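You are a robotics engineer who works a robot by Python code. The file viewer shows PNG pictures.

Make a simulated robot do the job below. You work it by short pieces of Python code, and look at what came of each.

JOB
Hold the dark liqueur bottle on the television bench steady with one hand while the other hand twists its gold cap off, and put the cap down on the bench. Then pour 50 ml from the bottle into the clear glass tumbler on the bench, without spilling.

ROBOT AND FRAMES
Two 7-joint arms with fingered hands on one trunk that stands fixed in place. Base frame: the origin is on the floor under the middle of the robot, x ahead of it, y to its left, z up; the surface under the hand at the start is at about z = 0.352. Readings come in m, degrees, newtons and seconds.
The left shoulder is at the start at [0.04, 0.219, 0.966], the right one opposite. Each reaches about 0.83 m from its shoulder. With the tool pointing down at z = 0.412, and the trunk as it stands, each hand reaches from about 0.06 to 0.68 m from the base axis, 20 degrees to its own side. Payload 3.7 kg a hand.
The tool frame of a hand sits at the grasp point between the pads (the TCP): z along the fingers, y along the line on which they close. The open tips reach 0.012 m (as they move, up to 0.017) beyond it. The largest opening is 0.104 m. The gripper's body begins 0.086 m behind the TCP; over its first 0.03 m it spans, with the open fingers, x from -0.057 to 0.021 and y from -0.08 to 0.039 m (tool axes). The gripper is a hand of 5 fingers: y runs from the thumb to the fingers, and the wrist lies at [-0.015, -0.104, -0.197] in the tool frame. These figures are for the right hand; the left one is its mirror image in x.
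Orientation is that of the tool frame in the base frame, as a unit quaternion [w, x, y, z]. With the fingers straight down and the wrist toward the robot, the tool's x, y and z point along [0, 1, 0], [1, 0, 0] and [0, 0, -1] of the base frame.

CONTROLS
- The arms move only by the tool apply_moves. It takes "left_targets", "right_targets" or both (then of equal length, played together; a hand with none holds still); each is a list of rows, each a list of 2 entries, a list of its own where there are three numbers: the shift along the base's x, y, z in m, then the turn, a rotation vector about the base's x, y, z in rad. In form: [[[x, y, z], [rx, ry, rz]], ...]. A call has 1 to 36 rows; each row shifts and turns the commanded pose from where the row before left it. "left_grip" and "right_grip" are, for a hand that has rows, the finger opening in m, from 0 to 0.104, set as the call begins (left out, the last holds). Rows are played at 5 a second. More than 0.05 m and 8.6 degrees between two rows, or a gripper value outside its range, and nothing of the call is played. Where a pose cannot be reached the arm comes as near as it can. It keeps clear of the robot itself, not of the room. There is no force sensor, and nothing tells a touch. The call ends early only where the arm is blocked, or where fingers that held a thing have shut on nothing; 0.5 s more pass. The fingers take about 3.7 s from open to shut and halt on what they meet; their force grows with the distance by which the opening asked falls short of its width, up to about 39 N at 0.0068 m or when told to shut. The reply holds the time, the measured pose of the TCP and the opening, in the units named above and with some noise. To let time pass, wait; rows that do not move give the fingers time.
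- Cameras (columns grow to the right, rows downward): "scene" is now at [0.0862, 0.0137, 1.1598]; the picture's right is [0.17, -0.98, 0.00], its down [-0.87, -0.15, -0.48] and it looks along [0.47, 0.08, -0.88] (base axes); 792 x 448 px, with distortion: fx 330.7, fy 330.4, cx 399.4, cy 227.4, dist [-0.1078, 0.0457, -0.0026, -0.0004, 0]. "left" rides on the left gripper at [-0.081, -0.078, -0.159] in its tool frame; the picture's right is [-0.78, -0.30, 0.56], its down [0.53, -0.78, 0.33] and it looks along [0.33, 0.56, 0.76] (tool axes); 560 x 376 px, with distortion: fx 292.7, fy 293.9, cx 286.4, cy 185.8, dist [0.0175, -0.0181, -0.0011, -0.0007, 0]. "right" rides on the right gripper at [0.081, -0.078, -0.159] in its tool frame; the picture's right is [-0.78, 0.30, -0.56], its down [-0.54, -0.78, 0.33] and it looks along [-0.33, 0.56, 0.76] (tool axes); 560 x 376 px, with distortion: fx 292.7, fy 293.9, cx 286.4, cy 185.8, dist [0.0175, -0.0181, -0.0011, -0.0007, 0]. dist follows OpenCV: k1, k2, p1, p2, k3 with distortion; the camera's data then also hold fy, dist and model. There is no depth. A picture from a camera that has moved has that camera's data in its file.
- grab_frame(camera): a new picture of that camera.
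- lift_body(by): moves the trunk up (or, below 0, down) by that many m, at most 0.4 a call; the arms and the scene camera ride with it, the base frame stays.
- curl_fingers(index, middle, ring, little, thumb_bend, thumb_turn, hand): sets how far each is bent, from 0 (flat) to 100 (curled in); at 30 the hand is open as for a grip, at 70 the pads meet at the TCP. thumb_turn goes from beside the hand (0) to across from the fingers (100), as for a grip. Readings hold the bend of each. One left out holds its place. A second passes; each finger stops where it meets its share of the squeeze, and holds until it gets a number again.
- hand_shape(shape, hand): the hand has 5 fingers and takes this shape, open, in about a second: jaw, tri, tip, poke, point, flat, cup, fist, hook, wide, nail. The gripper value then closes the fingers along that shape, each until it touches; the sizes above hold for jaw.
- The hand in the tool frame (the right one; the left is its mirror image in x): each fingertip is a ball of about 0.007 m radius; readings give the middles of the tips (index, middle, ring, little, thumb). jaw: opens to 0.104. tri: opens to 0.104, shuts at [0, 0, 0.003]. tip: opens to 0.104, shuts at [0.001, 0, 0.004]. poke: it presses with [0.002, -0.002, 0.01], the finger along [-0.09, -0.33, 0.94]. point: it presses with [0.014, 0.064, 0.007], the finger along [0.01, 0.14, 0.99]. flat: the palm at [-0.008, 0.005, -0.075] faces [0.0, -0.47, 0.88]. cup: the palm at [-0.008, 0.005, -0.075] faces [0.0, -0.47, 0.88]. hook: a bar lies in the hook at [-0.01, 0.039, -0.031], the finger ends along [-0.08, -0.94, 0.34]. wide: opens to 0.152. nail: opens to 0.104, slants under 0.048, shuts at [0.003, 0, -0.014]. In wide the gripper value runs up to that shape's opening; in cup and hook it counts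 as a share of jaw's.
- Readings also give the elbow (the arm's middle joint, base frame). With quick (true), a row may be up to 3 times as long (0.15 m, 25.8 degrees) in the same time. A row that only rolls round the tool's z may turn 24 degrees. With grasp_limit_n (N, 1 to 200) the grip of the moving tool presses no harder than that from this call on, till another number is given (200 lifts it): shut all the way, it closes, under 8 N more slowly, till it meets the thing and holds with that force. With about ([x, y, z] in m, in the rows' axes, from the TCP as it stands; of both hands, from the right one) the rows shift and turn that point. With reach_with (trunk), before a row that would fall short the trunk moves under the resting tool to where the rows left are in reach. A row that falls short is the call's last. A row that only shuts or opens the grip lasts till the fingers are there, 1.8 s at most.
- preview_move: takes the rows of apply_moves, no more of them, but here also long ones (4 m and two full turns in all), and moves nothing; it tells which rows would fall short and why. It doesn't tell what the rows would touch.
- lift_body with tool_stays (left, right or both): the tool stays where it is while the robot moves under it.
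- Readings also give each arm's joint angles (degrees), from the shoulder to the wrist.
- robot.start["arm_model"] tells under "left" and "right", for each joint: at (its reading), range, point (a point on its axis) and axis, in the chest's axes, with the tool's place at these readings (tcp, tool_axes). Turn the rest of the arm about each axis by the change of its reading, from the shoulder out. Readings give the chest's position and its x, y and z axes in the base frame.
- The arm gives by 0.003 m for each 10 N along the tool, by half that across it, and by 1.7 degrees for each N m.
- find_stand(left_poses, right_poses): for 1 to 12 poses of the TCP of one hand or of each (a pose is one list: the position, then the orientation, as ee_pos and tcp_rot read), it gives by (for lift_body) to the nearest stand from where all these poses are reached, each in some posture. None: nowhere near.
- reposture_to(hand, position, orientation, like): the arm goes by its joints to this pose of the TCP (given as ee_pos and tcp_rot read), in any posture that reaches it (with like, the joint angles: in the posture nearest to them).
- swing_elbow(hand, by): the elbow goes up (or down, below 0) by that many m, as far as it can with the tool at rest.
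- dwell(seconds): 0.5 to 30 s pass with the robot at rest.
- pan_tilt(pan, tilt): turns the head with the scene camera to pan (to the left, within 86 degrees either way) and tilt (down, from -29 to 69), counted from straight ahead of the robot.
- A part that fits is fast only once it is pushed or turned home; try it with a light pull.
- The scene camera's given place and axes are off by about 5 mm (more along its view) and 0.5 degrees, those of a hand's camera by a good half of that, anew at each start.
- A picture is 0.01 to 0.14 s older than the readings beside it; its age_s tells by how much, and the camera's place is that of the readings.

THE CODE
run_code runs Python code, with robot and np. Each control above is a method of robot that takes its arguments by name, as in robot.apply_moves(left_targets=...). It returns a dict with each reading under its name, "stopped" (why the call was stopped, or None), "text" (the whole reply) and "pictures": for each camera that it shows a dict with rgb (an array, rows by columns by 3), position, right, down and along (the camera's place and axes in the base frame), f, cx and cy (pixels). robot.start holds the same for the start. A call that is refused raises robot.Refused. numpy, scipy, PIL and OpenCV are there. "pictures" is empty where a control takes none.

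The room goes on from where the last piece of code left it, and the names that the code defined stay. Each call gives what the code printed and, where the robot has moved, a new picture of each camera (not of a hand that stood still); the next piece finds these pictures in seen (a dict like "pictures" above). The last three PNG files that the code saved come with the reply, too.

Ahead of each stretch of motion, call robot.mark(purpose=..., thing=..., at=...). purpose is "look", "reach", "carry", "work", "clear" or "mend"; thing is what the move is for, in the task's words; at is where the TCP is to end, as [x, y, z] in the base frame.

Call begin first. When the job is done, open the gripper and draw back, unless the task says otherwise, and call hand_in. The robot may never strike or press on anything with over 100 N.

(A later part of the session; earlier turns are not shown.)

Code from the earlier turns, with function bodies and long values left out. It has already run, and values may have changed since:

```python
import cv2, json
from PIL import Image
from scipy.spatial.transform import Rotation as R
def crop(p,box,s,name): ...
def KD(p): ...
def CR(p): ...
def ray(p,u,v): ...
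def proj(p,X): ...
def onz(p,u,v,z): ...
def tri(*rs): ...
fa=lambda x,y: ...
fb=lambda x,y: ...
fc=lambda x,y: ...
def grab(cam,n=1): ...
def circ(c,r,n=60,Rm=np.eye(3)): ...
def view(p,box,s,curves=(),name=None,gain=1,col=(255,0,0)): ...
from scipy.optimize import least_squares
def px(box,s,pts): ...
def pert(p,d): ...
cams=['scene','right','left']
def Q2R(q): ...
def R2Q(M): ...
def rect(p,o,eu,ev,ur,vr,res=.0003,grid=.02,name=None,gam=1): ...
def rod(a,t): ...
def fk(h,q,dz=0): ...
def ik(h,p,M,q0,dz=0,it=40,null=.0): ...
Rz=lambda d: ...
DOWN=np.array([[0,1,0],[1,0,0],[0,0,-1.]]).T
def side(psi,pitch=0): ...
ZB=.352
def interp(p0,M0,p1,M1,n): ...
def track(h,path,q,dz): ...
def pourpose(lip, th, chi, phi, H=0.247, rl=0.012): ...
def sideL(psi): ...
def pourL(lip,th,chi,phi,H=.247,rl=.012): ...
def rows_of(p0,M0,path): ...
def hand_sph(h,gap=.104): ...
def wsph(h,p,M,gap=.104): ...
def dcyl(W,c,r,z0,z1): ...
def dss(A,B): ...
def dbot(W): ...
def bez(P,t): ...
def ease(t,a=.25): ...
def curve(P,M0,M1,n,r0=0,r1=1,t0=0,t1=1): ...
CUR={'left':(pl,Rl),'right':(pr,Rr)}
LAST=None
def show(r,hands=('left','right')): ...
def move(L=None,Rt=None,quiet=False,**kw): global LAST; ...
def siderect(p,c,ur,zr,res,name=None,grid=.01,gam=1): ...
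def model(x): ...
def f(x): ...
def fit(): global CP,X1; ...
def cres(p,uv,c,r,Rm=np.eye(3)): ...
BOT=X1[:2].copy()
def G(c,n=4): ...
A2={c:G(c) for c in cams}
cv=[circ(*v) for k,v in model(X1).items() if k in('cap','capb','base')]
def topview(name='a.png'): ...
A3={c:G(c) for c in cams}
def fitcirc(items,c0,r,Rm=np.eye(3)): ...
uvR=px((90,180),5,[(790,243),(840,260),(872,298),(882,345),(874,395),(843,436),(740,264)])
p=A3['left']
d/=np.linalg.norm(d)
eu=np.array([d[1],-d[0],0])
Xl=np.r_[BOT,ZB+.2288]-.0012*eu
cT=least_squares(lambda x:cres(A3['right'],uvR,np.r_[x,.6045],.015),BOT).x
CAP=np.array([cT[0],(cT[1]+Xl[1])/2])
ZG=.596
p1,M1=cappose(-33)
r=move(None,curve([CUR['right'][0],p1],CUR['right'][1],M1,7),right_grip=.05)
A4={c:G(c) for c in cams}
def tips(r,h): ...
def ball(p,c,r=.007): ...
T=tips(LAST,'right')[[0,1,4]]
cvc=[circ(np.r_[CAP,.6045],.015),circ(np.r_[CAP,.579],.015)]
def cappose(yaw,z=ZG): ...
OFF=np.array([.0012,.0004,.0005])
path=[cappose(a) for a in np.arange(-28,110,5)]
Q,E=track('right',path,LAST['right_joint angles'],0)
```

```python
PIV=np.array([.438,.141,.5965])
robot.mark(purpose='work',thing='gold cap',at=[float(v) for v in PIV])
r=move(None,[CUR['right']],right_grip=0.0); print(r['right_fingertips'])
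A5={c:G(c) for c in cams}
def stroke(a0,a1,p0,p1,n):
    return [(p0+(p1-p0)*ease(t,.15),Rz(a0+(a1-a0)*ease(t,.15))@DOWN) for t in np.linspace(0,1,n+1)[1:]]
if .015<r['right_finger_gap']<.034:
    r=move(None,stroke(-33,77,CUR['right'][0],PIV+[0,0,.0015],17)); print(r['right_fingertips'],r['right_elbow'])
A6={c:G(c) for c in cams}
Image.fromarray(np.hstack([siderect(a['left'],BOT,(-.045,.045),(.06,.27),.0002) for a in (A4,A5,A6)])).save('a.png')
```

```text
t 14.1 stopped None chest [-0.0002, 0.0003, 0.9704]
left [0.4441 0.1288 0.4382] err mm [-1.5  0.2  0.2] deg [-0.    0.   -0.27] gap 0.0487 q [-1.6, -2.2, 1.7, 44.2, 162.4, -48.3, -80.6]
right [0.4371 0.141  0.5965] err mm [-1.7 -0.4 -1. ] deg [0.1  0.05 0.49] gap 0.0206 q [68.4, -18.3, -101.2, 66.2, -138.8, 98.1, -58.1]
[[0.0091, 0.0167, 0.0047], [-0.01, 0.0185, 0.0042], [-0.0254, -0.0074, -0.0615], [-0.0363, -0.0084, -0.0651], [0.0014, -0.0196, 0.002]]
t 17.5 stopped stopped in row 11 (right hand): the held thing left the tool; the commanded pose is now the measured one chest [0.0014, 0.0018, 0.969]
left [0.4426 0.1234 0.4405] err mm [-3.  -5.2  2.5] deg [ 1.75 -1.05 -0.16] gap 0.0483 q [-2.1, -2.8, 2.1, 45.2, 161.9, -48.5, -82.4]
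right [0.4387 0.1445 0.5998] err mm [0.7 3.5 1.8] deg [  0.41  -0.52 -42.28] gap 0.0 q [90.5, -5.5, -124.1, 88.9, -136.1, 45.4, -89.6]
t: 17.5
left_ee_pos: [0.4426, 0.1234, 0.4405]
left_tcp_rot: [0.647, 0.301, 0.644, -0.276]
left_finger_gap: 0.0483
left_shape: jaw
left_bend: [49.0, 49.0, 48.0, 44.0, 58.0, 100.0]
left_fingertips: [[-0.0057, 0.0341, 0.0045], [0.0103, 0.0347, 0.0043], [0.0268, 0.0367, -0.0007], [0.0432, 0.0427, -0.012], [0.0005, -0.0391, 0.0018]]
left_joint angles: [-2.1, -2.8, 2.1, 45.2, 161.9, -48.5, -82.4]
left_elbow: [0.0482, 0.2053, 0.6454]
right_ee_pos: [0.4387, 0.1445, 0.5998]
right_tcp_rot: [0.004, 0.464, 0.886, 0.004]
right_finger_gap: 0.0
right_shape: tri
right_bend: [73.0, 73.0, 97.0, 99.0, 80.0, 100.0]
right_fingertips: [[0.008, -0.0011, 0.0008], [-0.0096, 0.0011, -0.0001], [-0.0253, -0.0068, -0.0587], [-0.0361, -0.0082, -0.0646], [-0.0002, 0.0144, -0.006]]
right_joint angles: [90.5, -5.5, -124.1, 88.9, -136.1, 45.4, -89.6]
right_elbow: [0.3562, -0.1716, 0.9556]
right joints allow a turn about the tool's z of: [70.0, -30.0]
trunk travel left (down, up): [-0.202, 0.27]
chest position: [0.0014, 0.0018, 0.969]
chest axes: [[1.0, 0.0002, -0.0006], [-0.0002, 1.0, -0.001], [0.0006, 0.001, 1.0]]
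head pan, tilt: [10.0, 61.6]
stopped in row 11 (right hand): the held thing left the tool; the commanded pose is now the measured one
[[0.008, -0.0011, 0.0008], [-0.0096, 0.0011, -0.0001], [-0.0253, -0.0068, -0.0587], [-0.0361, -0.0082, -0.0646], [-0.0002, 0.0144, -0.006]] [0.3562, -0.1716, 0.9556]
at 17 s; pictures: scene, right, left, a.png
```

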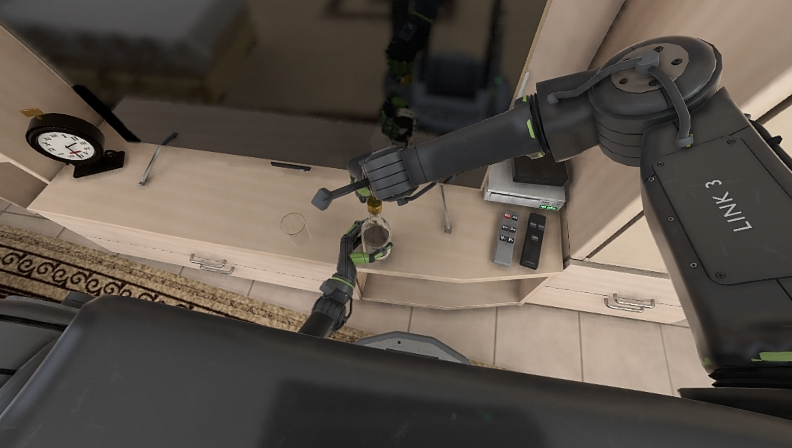

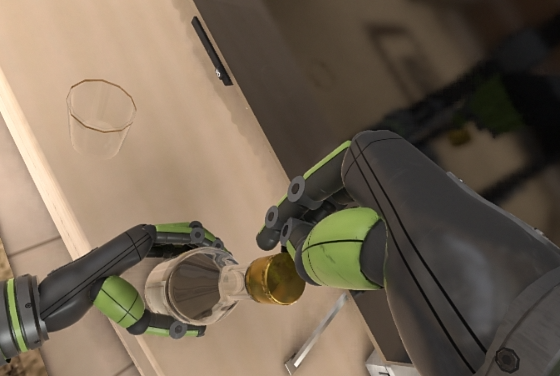

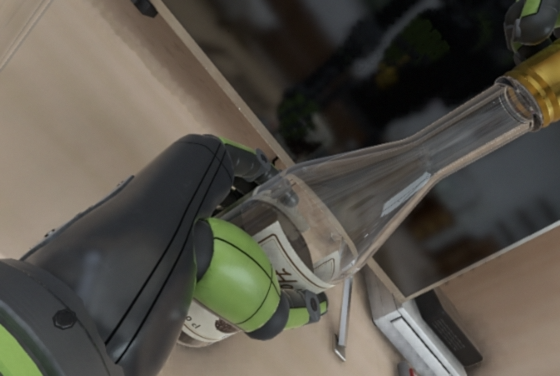

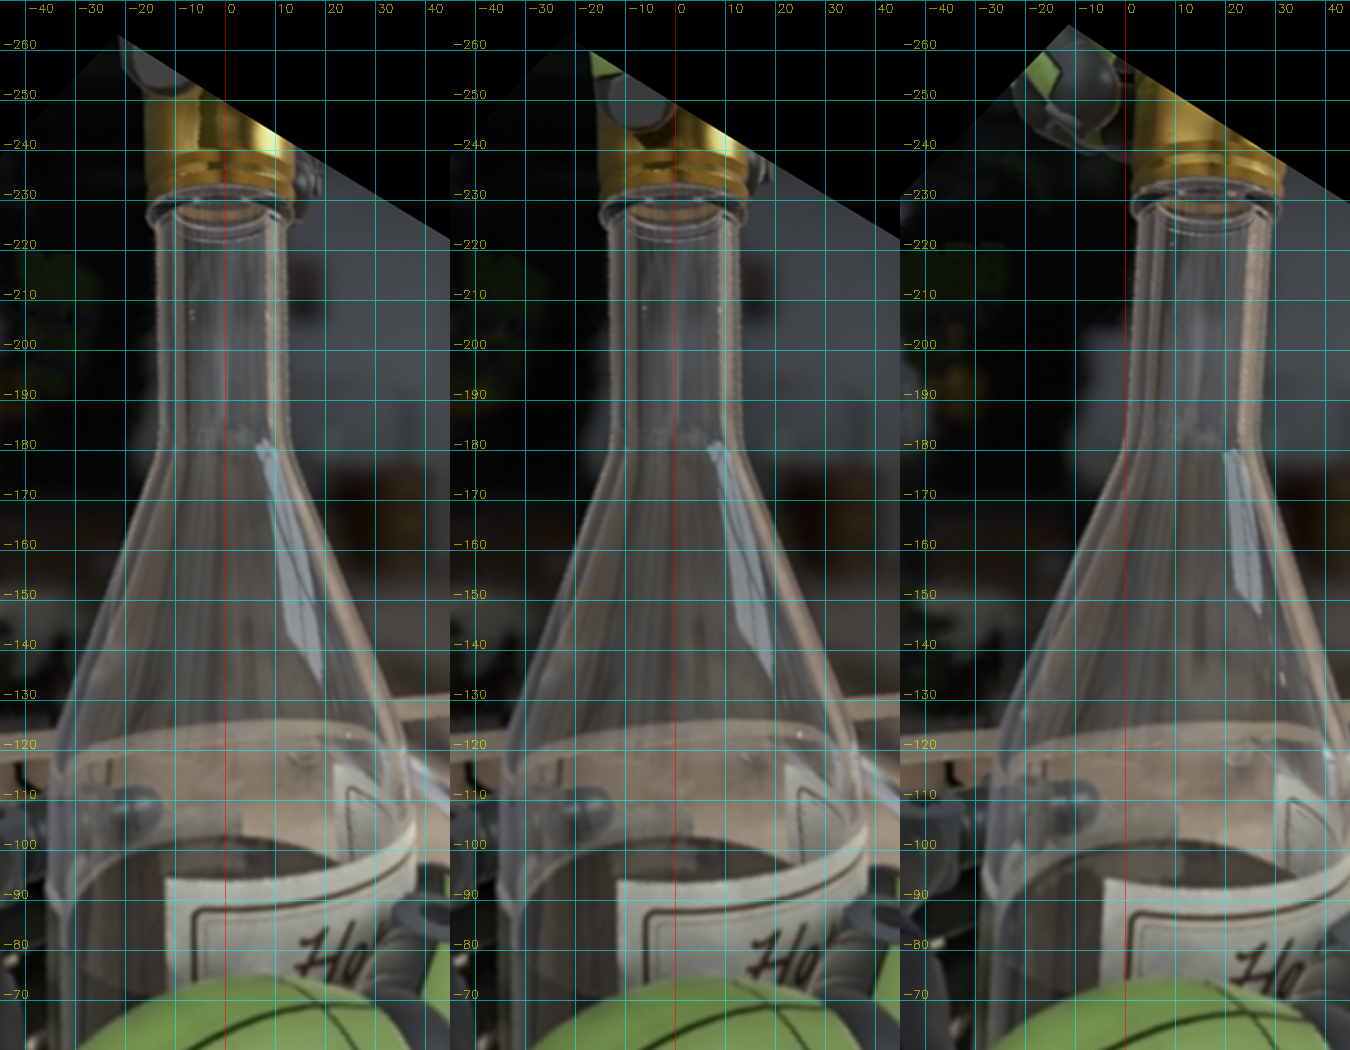

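```python
R6=LAST
CUR['right']=(np.array(LAST['right_ee_pos']),Q2R(LAST['right_tcp_rot']))
T=tips(LAST,'right')[[0,1,4]]
view(A5['right'],(215,170,335,330),6,name='a.png')
view(A6['right'],(205,170,345,330),6,[ball(A6['right'],t) for t in T],name='b.png')
view(A6['left'],(440,0,560,160),6,[ball(A6['left'],t) for t in T],name='c.png');
```

```text
at 17 s; pictures: a.png, b.png, c.png
```

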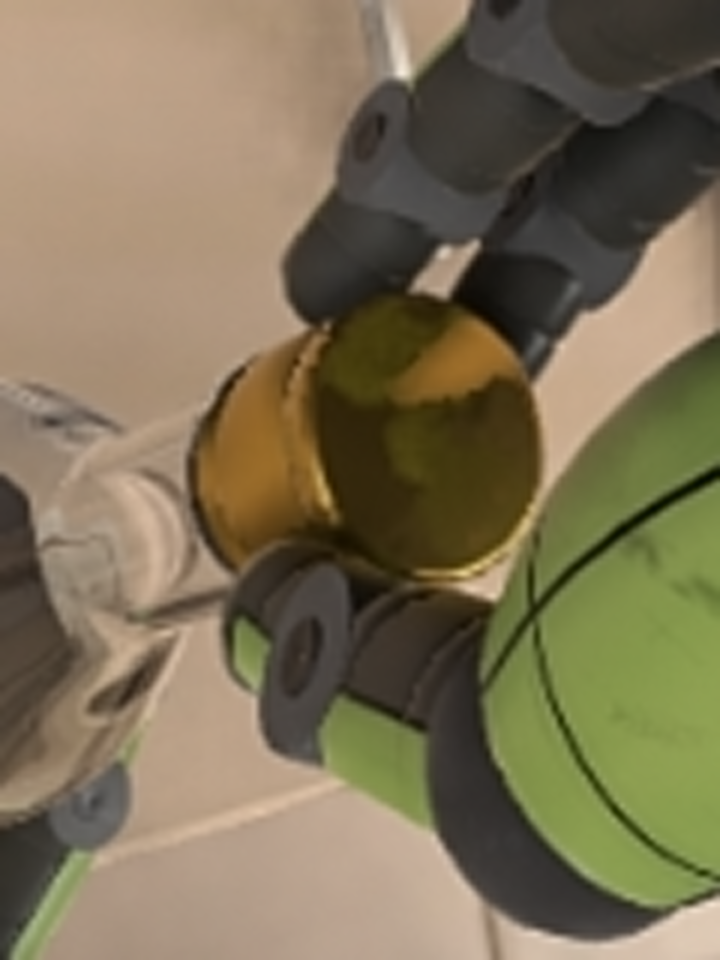

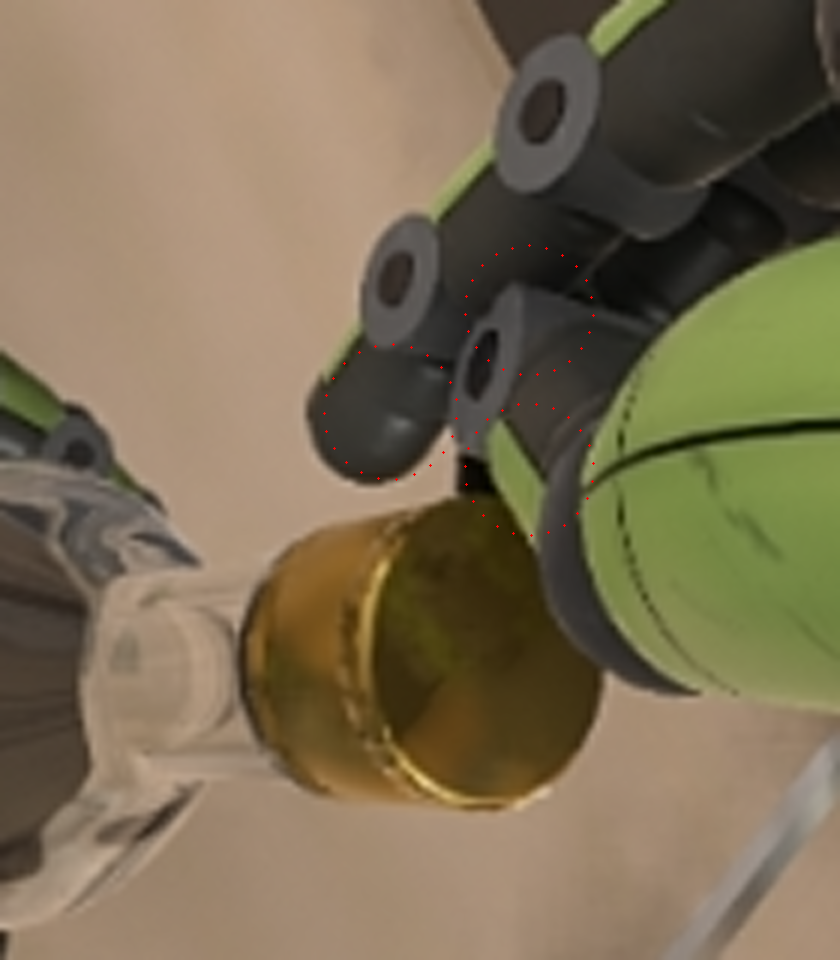

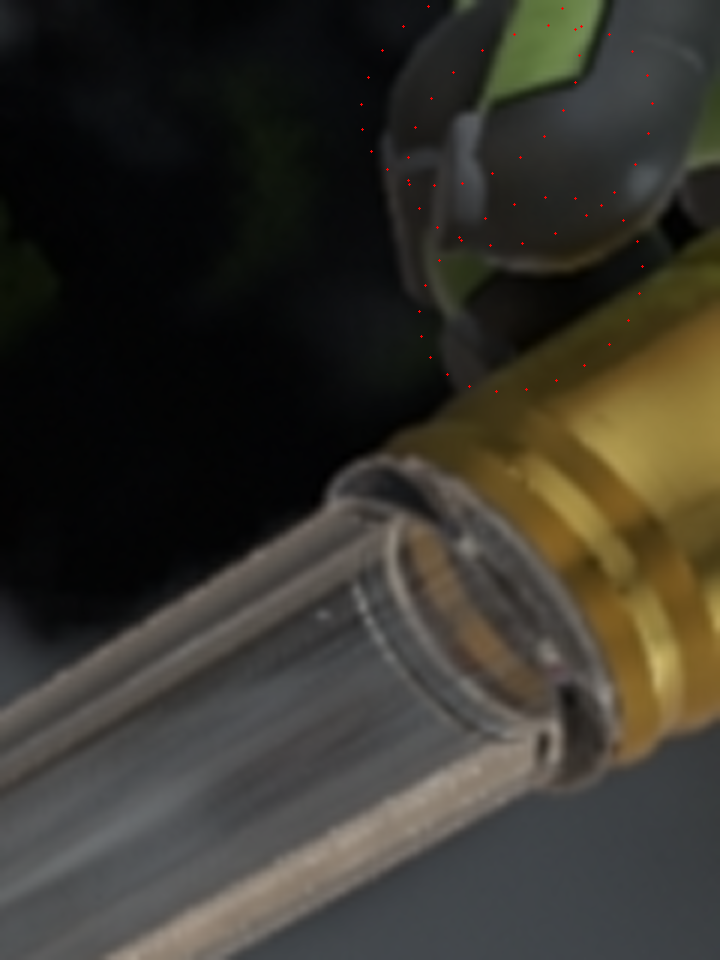

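```python
p0,M0=CUR['right']
p1=p0+.012*M0[:,1]; p1[2]=.621
robot.mark(purpose='mend',thing='gold cap',at=[float(v) for v in p1])
r=move(None,curve([p0,p0+.016*M0[:,1]+[0,0,.001],p0+.02*M0[:,1]+[0,0,.006],p1],M0,M0,6))
A7={c:G(c) for c in cams}
Image.fromarray(np.hstack([view(a['left'],(470,35,560,145),6) for a in (A4,A7)])).save('a.png')
Image.fromarray(np.hstack([siderect(a['left'],BOT,(-.045,.045),(.06,.27),.0002) for a in (A4,A7)])).save('b.png')
print(r['left_fingertips'])
```

```text
t 19.2 stopped None chest [0.0011, 0.0005, 0.9693]
left [0.4442 0.1246 0.4385] err mm [-1.4 -4.   0.5] deg [ 1.   -0.54 -0.09] gap 0.0484 q [-1.6, -2.7, 2.0, 44.1, 162.3, -48.8, -81.9]
right [0.4471 0.1494 0.6206] err mm [-1.5 -1.9 -0.4] deg [-0.05  0.16 -0.26] gap 0.0 q [85.1, -1.8, -113.4, 87.8, -135.1, 51.9, -101.3]
[[-0.0064, 0.0352, 0.0043], [0.0103, 0.0347, 0.0043], [0.0277, 0.0365, -0.0007], [0.0423, 0.0414, -0.0116], [-0.0007, -0.0372, 0.0031]]
at 19 s; pictures: scene, right, a.png, b.png
```

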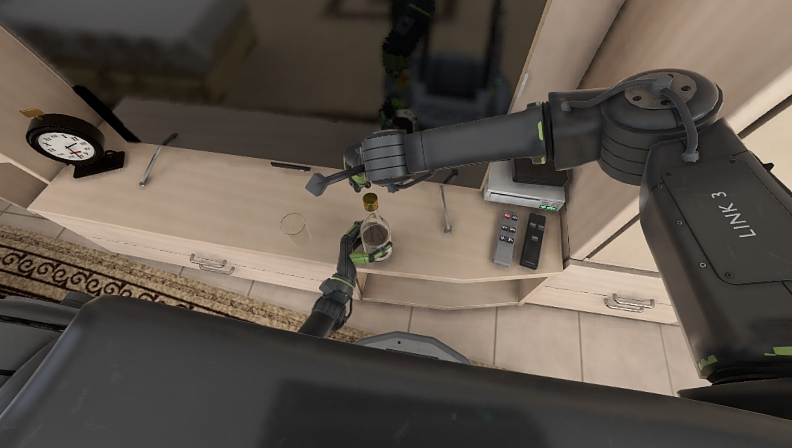

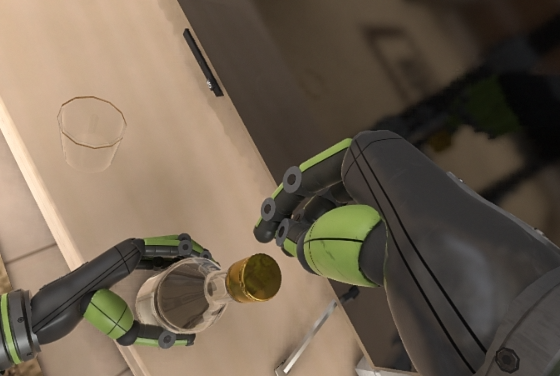

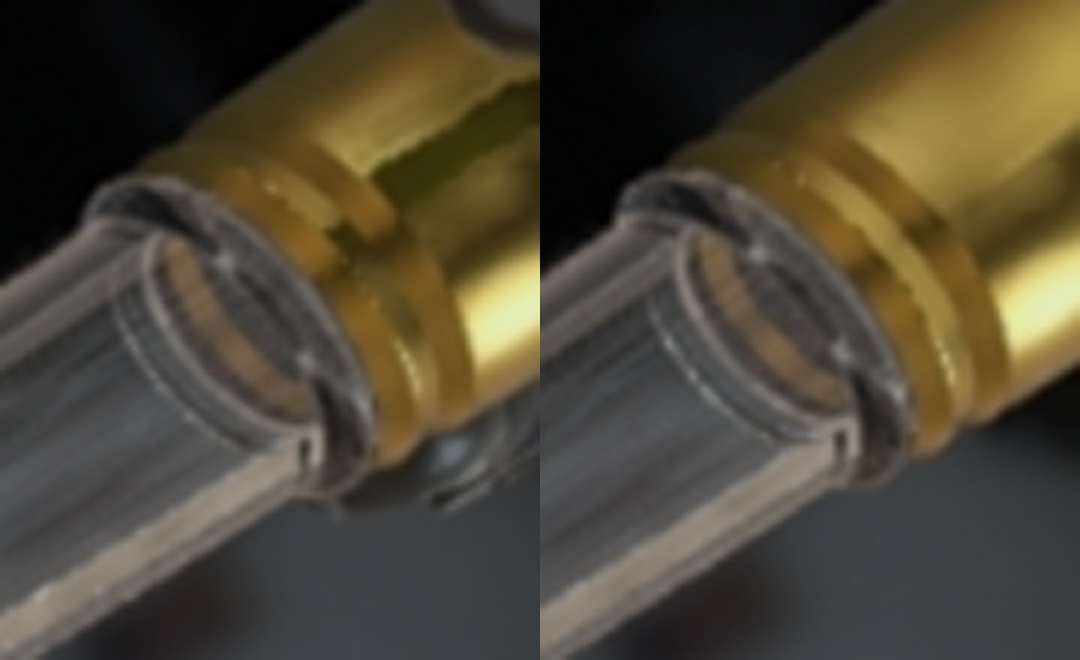

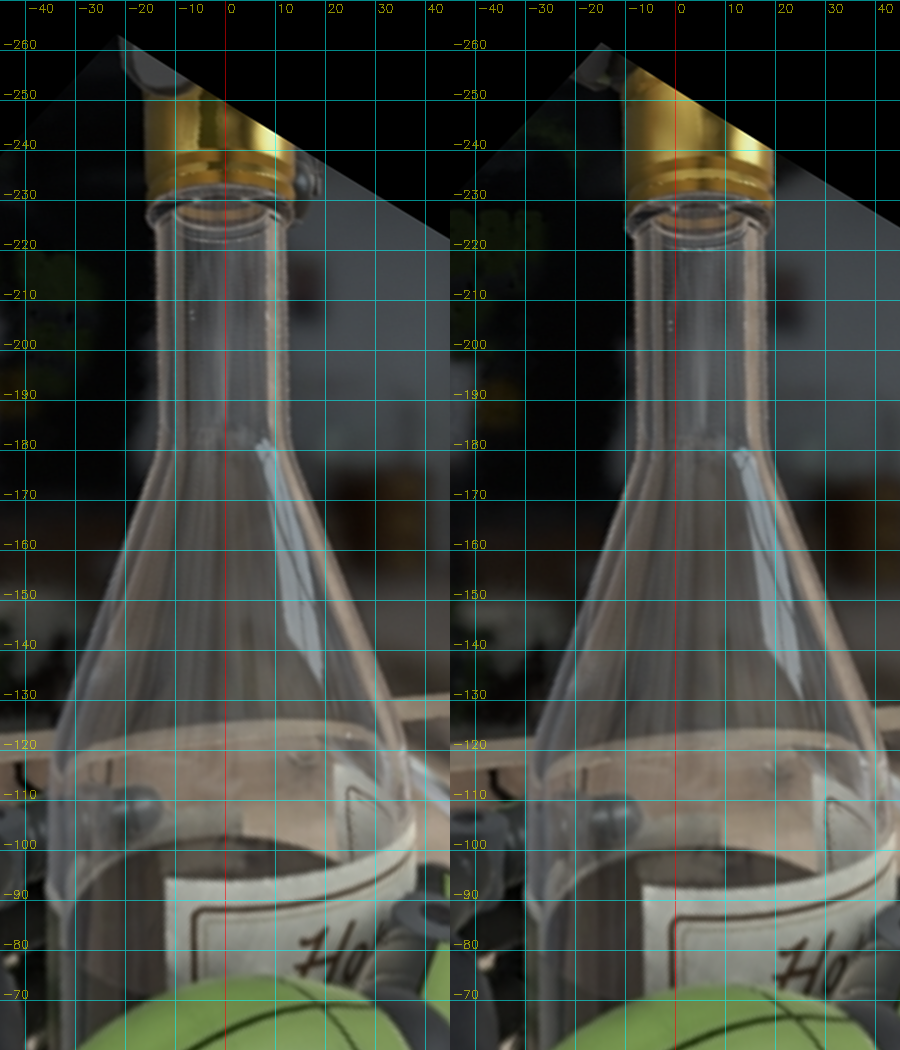

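```python
def capmask_center(p,c0,box=45):
    # fit the gold cap's silhouette
    uv=proj(p,np.r_[c0[:2],c0[2]-.012])[0].astype(int); im=p['rgbf']
    sat=(im[...,0]-im[...,2])/(im[...,0]+8); m=(sat>.5)&(im[...,0]>im[...,1]*.95)
    mm=np.zeros_like(m); mm[max(0,uv[1]-box):uv[1]+box,max(0,uv[0]-box):uv[0]+box]=1
    m=cv2.morphologyEx((m&mm).astype(np.uint8),cv2.MORPH_OPEN,np.ones((3,3),np.uint8))
    cs=max(cv2.findContours(m,0,1)[0],key=cv2.contourArea); mo=cv2.moments(cv2.convexHull(cs)); tgt=np.array([mo['m10'],mo['m01']])/mo['m00']
    def g(x):
        w=proj(p,np.r_[circ(np.r_[x,c0[2]],.015),circ(np.r_[x,c0[2]-.0255],.015)]).astype(np.float32); m2=cv2.moments(cv2.convexHull(w)); return np.array([m2['m10'],m2['m01']])/m2['m00']-tgt
    return least_squares(g,c0[:2],diff_step=1e-3).x,mo['m00']
for a in (A2,A3,A4,A5,A7): print(capmask_center(a['right'],np.r_[CAP,.6034]),a['right']['position'])
c7=capmask_center(A7['right'],np.r_[CAP,.6034])[0]
p=A7['left']; d=np.r_[BOT-p['position'][:2],0]; d/=np.linalg.norm(d); eu=np.array([d[1],-d[0],0]); print(np.r_[BOT,0]+.0048*eu,d)
```

```text
(array([0.4376, 0.1377]), 1593.5) [0.4067 0.2421 0.7951]
(array([0.4373, 0.1391]), 1598.5) [0.4069 0.242  0.7949]
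(array([0.4378, 0.1416]), 2187.5) [0.4162 0.2496 0.7544]
(array([0.4378, 0.1406]), 2131.5) [0.416  0.2496 0.7542]
(array([0.4352, 0.1359]), 2057.0) [0.3389 0.1724 0.7774]
[0.436  0.1329 0.    ] [ 0.9501 -0.312   0.    ]
at 19 s; pictures: none, as the robot has not moved
```

```python
PIV=np.array([.4372,.1355,.5885])
p0,M0=CUR['right']
robot.mark(purpose='mend',thing='gold cap',at=[float(v) for v in PIV])
path=curve([p0,np.r_[PIV[:2],.626],np.r_[PIV[:2],.615],PIV],M0,Rz(-30)@DOWN,18,r1=.8,t0=.35)
r=move(None,path,right_grip=.048); print(r['right_fingertips'])
A8={c:G(c) for c in cams}
print(capmask_center(A8['right'],np.r_[CAP,.6034]))
view(A8['right'],(215,170,335,330),6,name='a.png')
view(A8['left'],(440,0,560,160),6,name='b.png');
```

```text
t 23.1 stopped None chest [0.0009, 0.0008, 0.9688]
left [0.443  0.1249 0.438 ] err mm [-2.6 -3.7  0. ] deg [ 0.82 -0.54 -0.06] gap 0.0483 q [-1.7, -2.8, 2.0, 44.5, 162.3, -48.5, -81.7]
right [0.4367 0.1341 0.588 ] err mm [-0.5 -1.4 -0.5] deg [ 0.04  0.16 -0.25] gap 0.0479 q [64.1, -15.7, -97.1, 68.8, -145.9, 99.4, -62.2]
[[0.0091, 0.0308, 0.0038], [-0.0096, 0.0309, 0.0042], [-0.025, -0.0066, -0.0551], [-0.0359, -0.0084, -0.0615], [-0.0003, -0.0321, 0.0035]]
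(array([0.4353, 0.1336]), 2287.5)
at 23 s; pictures: scene, right, a.png, b.png
```

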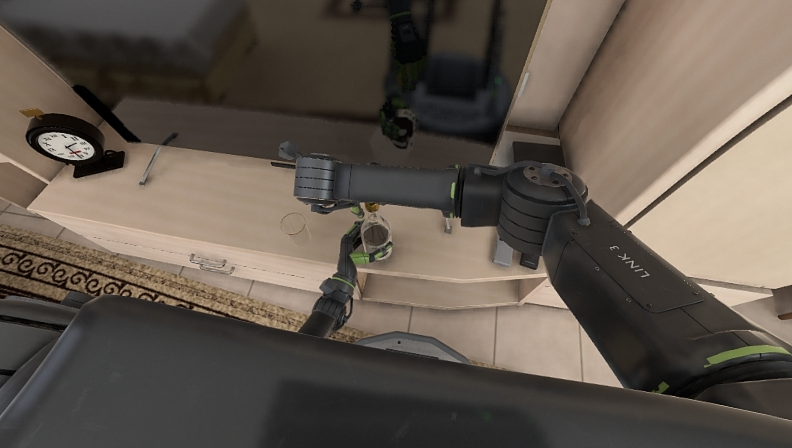

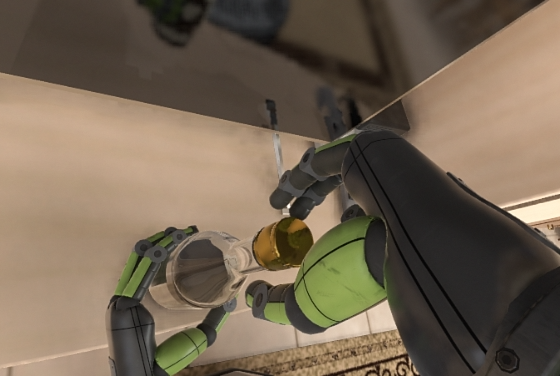

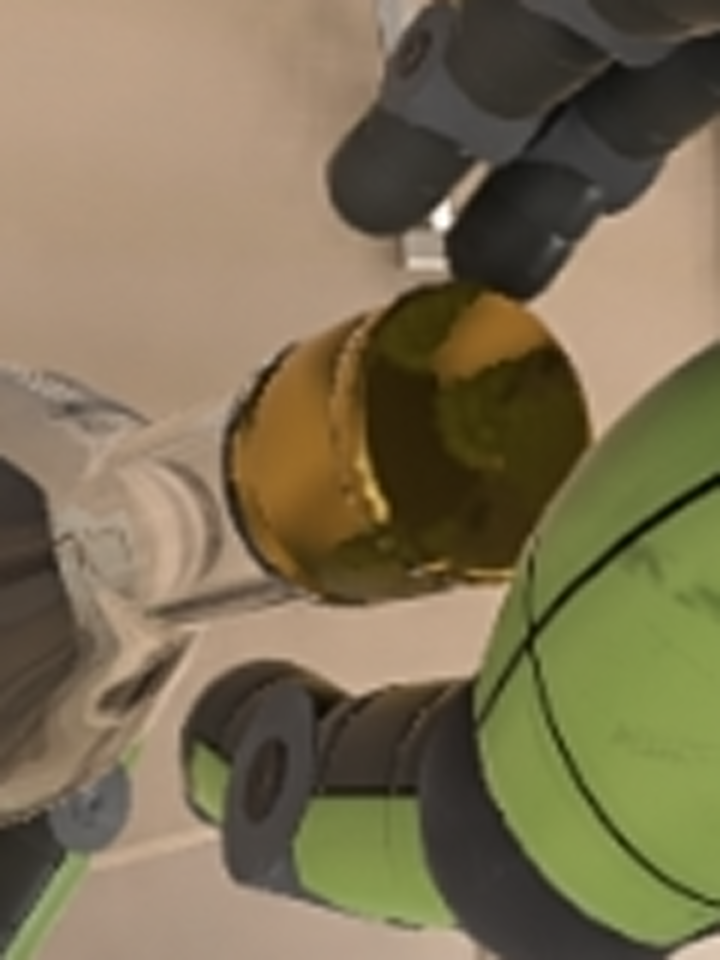

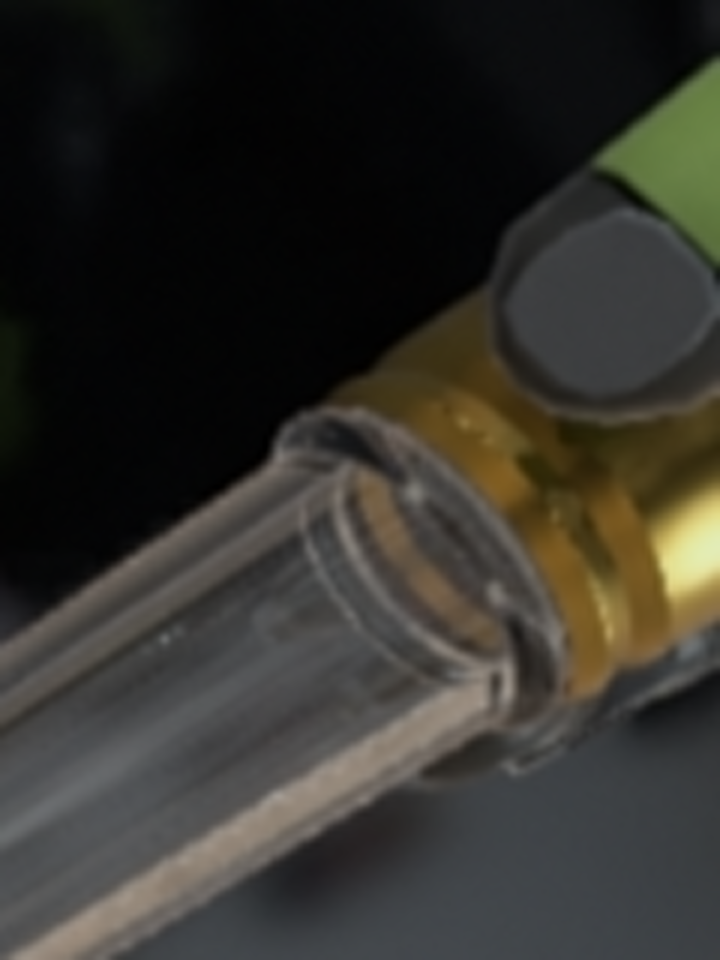

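```python
robot.mark(purpose='work',thing='gold cap',at=[float(v) for v in PIV])
LOG=[]
def snap():
    a=G('right',2);b=G('left',2); LOG.append((a,b,LAST))
    print('t',LAST['t'],'R',np.array(LAST['right_ee_pos']),'yaw %.1f'%np.degrees(R.from_matrix(Q2R(LAST['right_tcp_rot'])@DOWN.T).as_rotvec()[2]),'gap',LAST['right_finger_gap'],(np.array(LAST['right_fingertips'])[[0,1,4]]*1000).round(1).tolist(),'L',np.array(LAST['left_ee_pos']))
def sheet(items):
    Image.fromarray(np.hstack([view(a,(225,180,335,320),4) for a,b,_ in items])).save('a.png')
    Image.fromarray(np.hstack([view(b,(470,20,560,150),5) for a,b,_ in items])).save('b.png')
PIV=np.array([.4365,.1347,.5882])
move(None,[CUR['right']],right_grip=0.0,quiet=True); snap()
YAW=-30
for k in range(2):
    r=move(None,[(PIV,Rz(YAW+3.5*i)@DOWN) for i in (1,2,3,4)],quiet=True); YAW+=14; snap()
    if r['stopped'] or abs(r['right_fingertips'][4][0])>.005 or r['right_finger_gap']<.016: break
sheet(LOG)
```

```text
t 24.8 R [0.4369 0.1344 0.5875] yaw -30.1 gap 0.019 [[7.0, 14.6, 4.3], [-10.0, 18.1, 3.2], [-1.2, -20.2, 2.3]] L [0.4427 0.1244 0.438 ]
t 26.5 R [0.4353 0.1335 0.5873] yaw -16.8 gap 0.0149 [[15.1, 9.8, 1.8], [-6.8, 18.8, 3.7], [4.4, -18.1, 1.7]] L [0.4431 0.1249 0.438 ]
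at 27 s; pictures: scene, right, a.png, b.png
```

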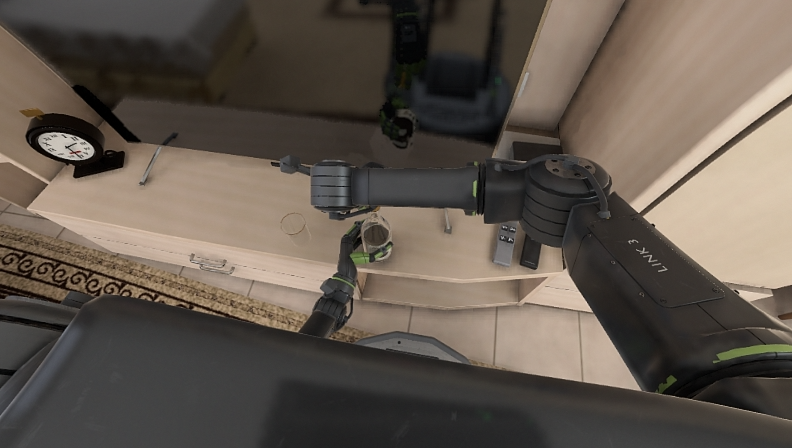

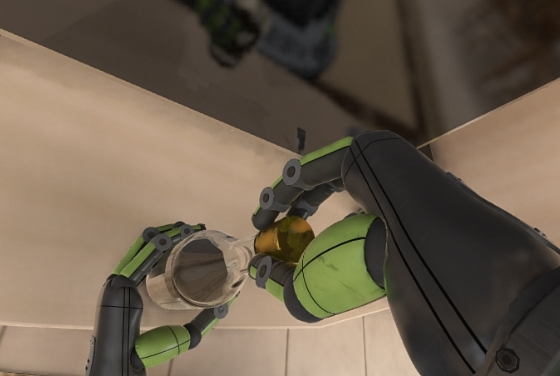

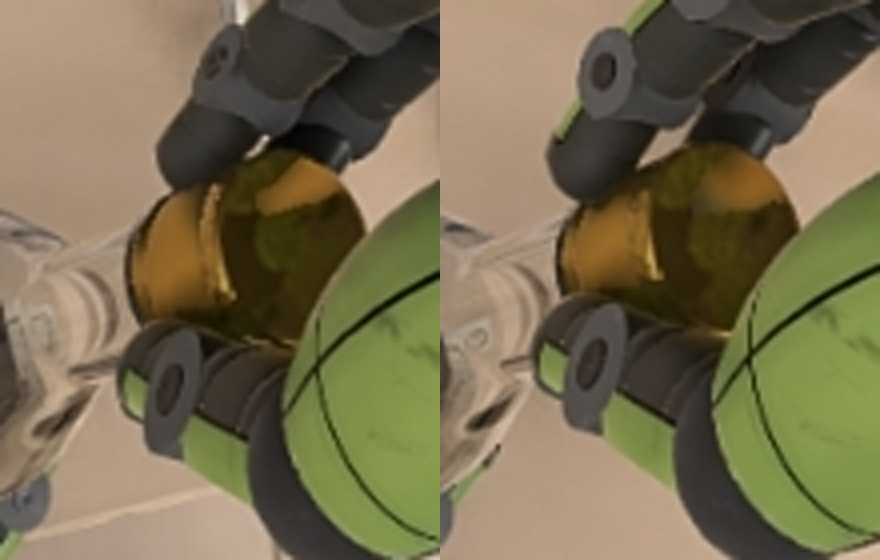

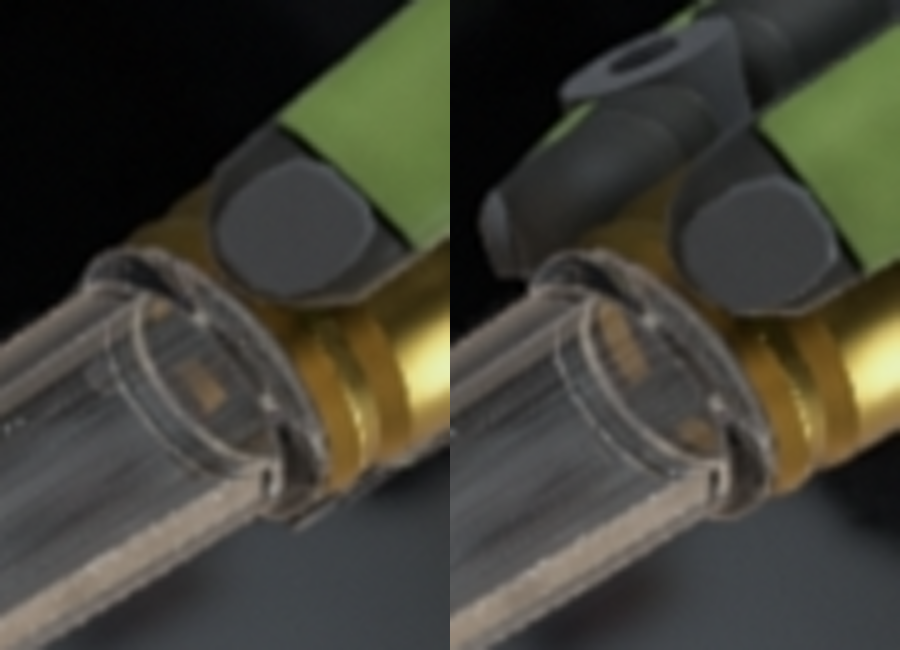

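```python
from scipy.ndimage import map_coordinates, gaussian_filter
def reg(a,b,poly,x0=(0,0)):
    m=np.zeros(a['rgbf'].shape[:2],np.uint8); cv2.fillPoly(m,[np.round(poly).astype(np.int32)],1); ys,xs=np.nonzero(m)
    def hp(i): g=i['rgbf'].mean(2); return gaussian_filter(g,.7)-gaussian_filter(g,3)
    A=hp(a)[ys,xs]; B=hp(b)
    def c(d):
        v=map_coordinates(B,[ys+d[1],xs+d[0]],order=1,mode='nearest'); return 1-np.corrcoef(A,v)[0,1]
    best=min((c((x0[0]+i,x0[1]+j)),x0[0]+i,x0[1]+j) for i in np.arange(-8,8.1,1) for j in np.arange(-8,8.1,1))
    from scipy.optimize import minimize
    s=minimize(c,np.array(best[1:])+.1,method='Nelder-Mead',options=dict(initial_simplex=np.array(best[1:])+np.array([[.3,.3],[-.5,0],[0,-.5]]))); return s.x,s.fun
ring=px((470,35),6,[(75,215),(130,180),(200,215),(330,340),(365,430),(335,500),(280,480),(180,430),(110,300)])
capp=px((470,35),6,[(375,350),(450,300),(490,400),(440,440),(395,460)])
for nm,b in [('A2',A2['left']),('A3',A3['left']),('A5',A5['left']),('A7',A7['left']),('A8',A8['left']),('c',LOG[0][1]),('t',LOG[1][1])]:
    d1,e1=reg(A3['left'],b,ring); d2,e2=reg(A3['left'],b,capp,d1); print(nm,d1,round(e1,3),d2-d1,round(e2,3))
def captop(p,c):
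    return rect(p,np.r_[c,.6034],np.array([0,-1.,0]),np.array([-1.,0,0]),(-.025,.025),(-.025,.025),res=.0001,grid=0,gam=.8)
Image.fromarray(np.vstack([np.hstack([captop(p,capmask_center(p,np.r_[CAP,.6034])[0]) for p in ps]) for ps in [(A3['right'],A4['right'],A5['right']),(A8['right'],LOG[0][0],G('right',8))]])).save('a.png')
print(LAST['text'])
```

```text
A2 [1.5223 4.7697] 0.077 [-0.3867  0.6437] 0.03
A3 [-0.  0.] 0.0 [ 0.     -0.0001] 0.0
A5 [0.8601 0.7394] 0.026 [0.2744 0.0455] 0.059
A7 [-1.3971 -1.5741] 0.044 [ 0.3167 -0.5069] 0.052
A8 [1.3272 3.2179] 0.042 [0.3783 0.5856] 0.082
c [2.1008 4.7476] 0.09 [0.4831 1.4092] 0.075
t [1.7288 5.1669] 0.074 [0.2086 0.4998] 0.054
t: 26.5
left_ee_pos: [0.4431, 0.1249, 0.438]
left_tcp_rot: [0.646, 0.294, 0.647, -0.278]
left_finger_gap: 0.0481
left_shape: jaw
left_bend: [49.0, 49.0, 48.0, 44.0, 55.0, 100.0]
left_fingertips: [[-0.0057, 0.0342, 0.0035], [0.0116, 0.0345, 0.0035], [0.028, 0.0364, 0.0001], [0.0427, 0.0428, -0.0122], [-0.0001, -0.0363, 0.0033]]
left_joint angles: [-1.9, -3.0, 2.2, 44.9, 162.3, -48.2, -82.3]
left_elbow: [0.0487, 0.203, 0.6459]
right_ee_pos: [0.4353, 0.1335, 0.5873]
right_tcp_rot: [0.001, 0.803, 0.596, -0.003]
right_finger_gap: 0.0149
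right_shape: tri
right_bend: [68.0, 61.0, 100.0, 100.0, 61.0, 99.0]
right_fingertips: [[0.0151, 0.0098, 0.0018], [-0.0068, 0.0188, 0.0037], [-0.0248, -0.0038, -0.0659], [-0.0374, -0.0057, -0.0701], [0.0044, -0.0181, 0.0017]]
right_joint angles: [66.4, -11.1, -100.0, 76.6, -146.4, 92.8, -69.5]
right_elbow: [0.3206, -0.1375, 0.8389]
right joints allow a turn about the tool's z of: [30.0, -90.0]
trunk travel left (down, up): [-0.202, 0.27]
chest position: [0.0009, 0.0007, 0.9688]
chest axes: [[1.0, 0.0, -0.0009], [0.0, 1.0, -0.0012], [0.0009, 0.0012, 1.0]]
head pan, tilt: [10.0, 61.6]
at 27 s; pictures: a.png
```

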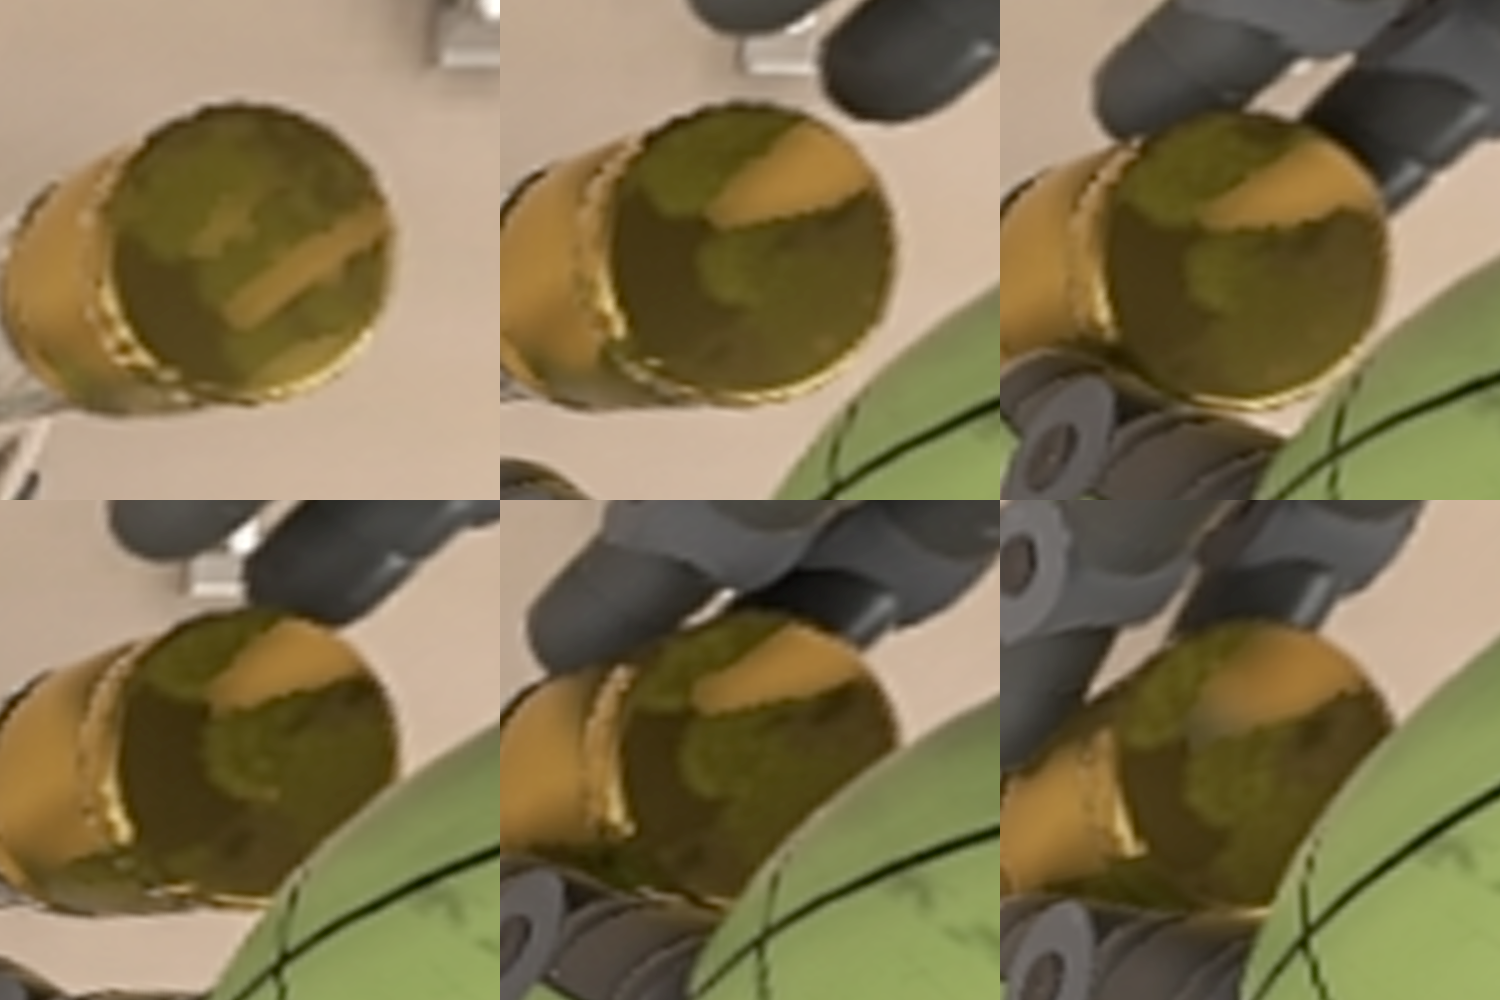

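```python
def axview(b,d,s=14):
    ax=np.array([.845,-.535]); pp=np.array([.535,.845]); o=np.array([510.,91.])+d
    U,V=np.meshgrid(np.arange(-36,36,1/s),np.arange(32,-16,-1/s))
    X=o+U[...,None]*pp+V[...,None]*ax
    im=cv2.remap(b['rgbf'].astype(np.float32),X[...,0].astype(np.float32),X[...,1].astype(np.float32),cv2.INTER_CUBIC)
    return (255*(np.clip(im,0,255)/255)**.7).astype(np.uint8)
A9={c:G(c,8) for c in cams}
def cmp_caps(lst):
    ims=[axview(b,reg(A3['left'],b,ring)[0]) for b in lst]
    a=np.hstack([i[:,:230] for i in ims]); b=np.hstack([i[:,-230:] for i in ims]); o=np.vstack([a,b]); o[::56]=o[::56]//2+[0,100,100]
    Image.fromarray(o).save('a.png')
cmp_caps([A2['left'],A3['left'],A4['left'],A7['left'],A8['left'],A9['left']])
def unwrap(p):
    c=capmask_center(p,np.r_[CAP,.6034])[0]
    th,rr=np.meshgrid(np.radians(np.arange(-120,240,.25)),np.arange(.019,.011,-.00006))
    X=np.stack([c[0]+rr*np.cos(th),c[1]+rr*np.sin(th),0*th+.6025],-1); uv=proj(p,X.reshape(-1,3)).reshape(*th.shape,2).astype(np.float32)
    return cv2.remap(p['rgb'],uv[...,0],uv[...,1],cv2.INTER_CUBIC)
Image.fromarray(np.vstack([unwrap(a['right']) for a in (A3,A4,A5,A6,A7,A8,A9)])).save('b.png')
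```

```text
at 27 s; pictures: a.png, b.png
```

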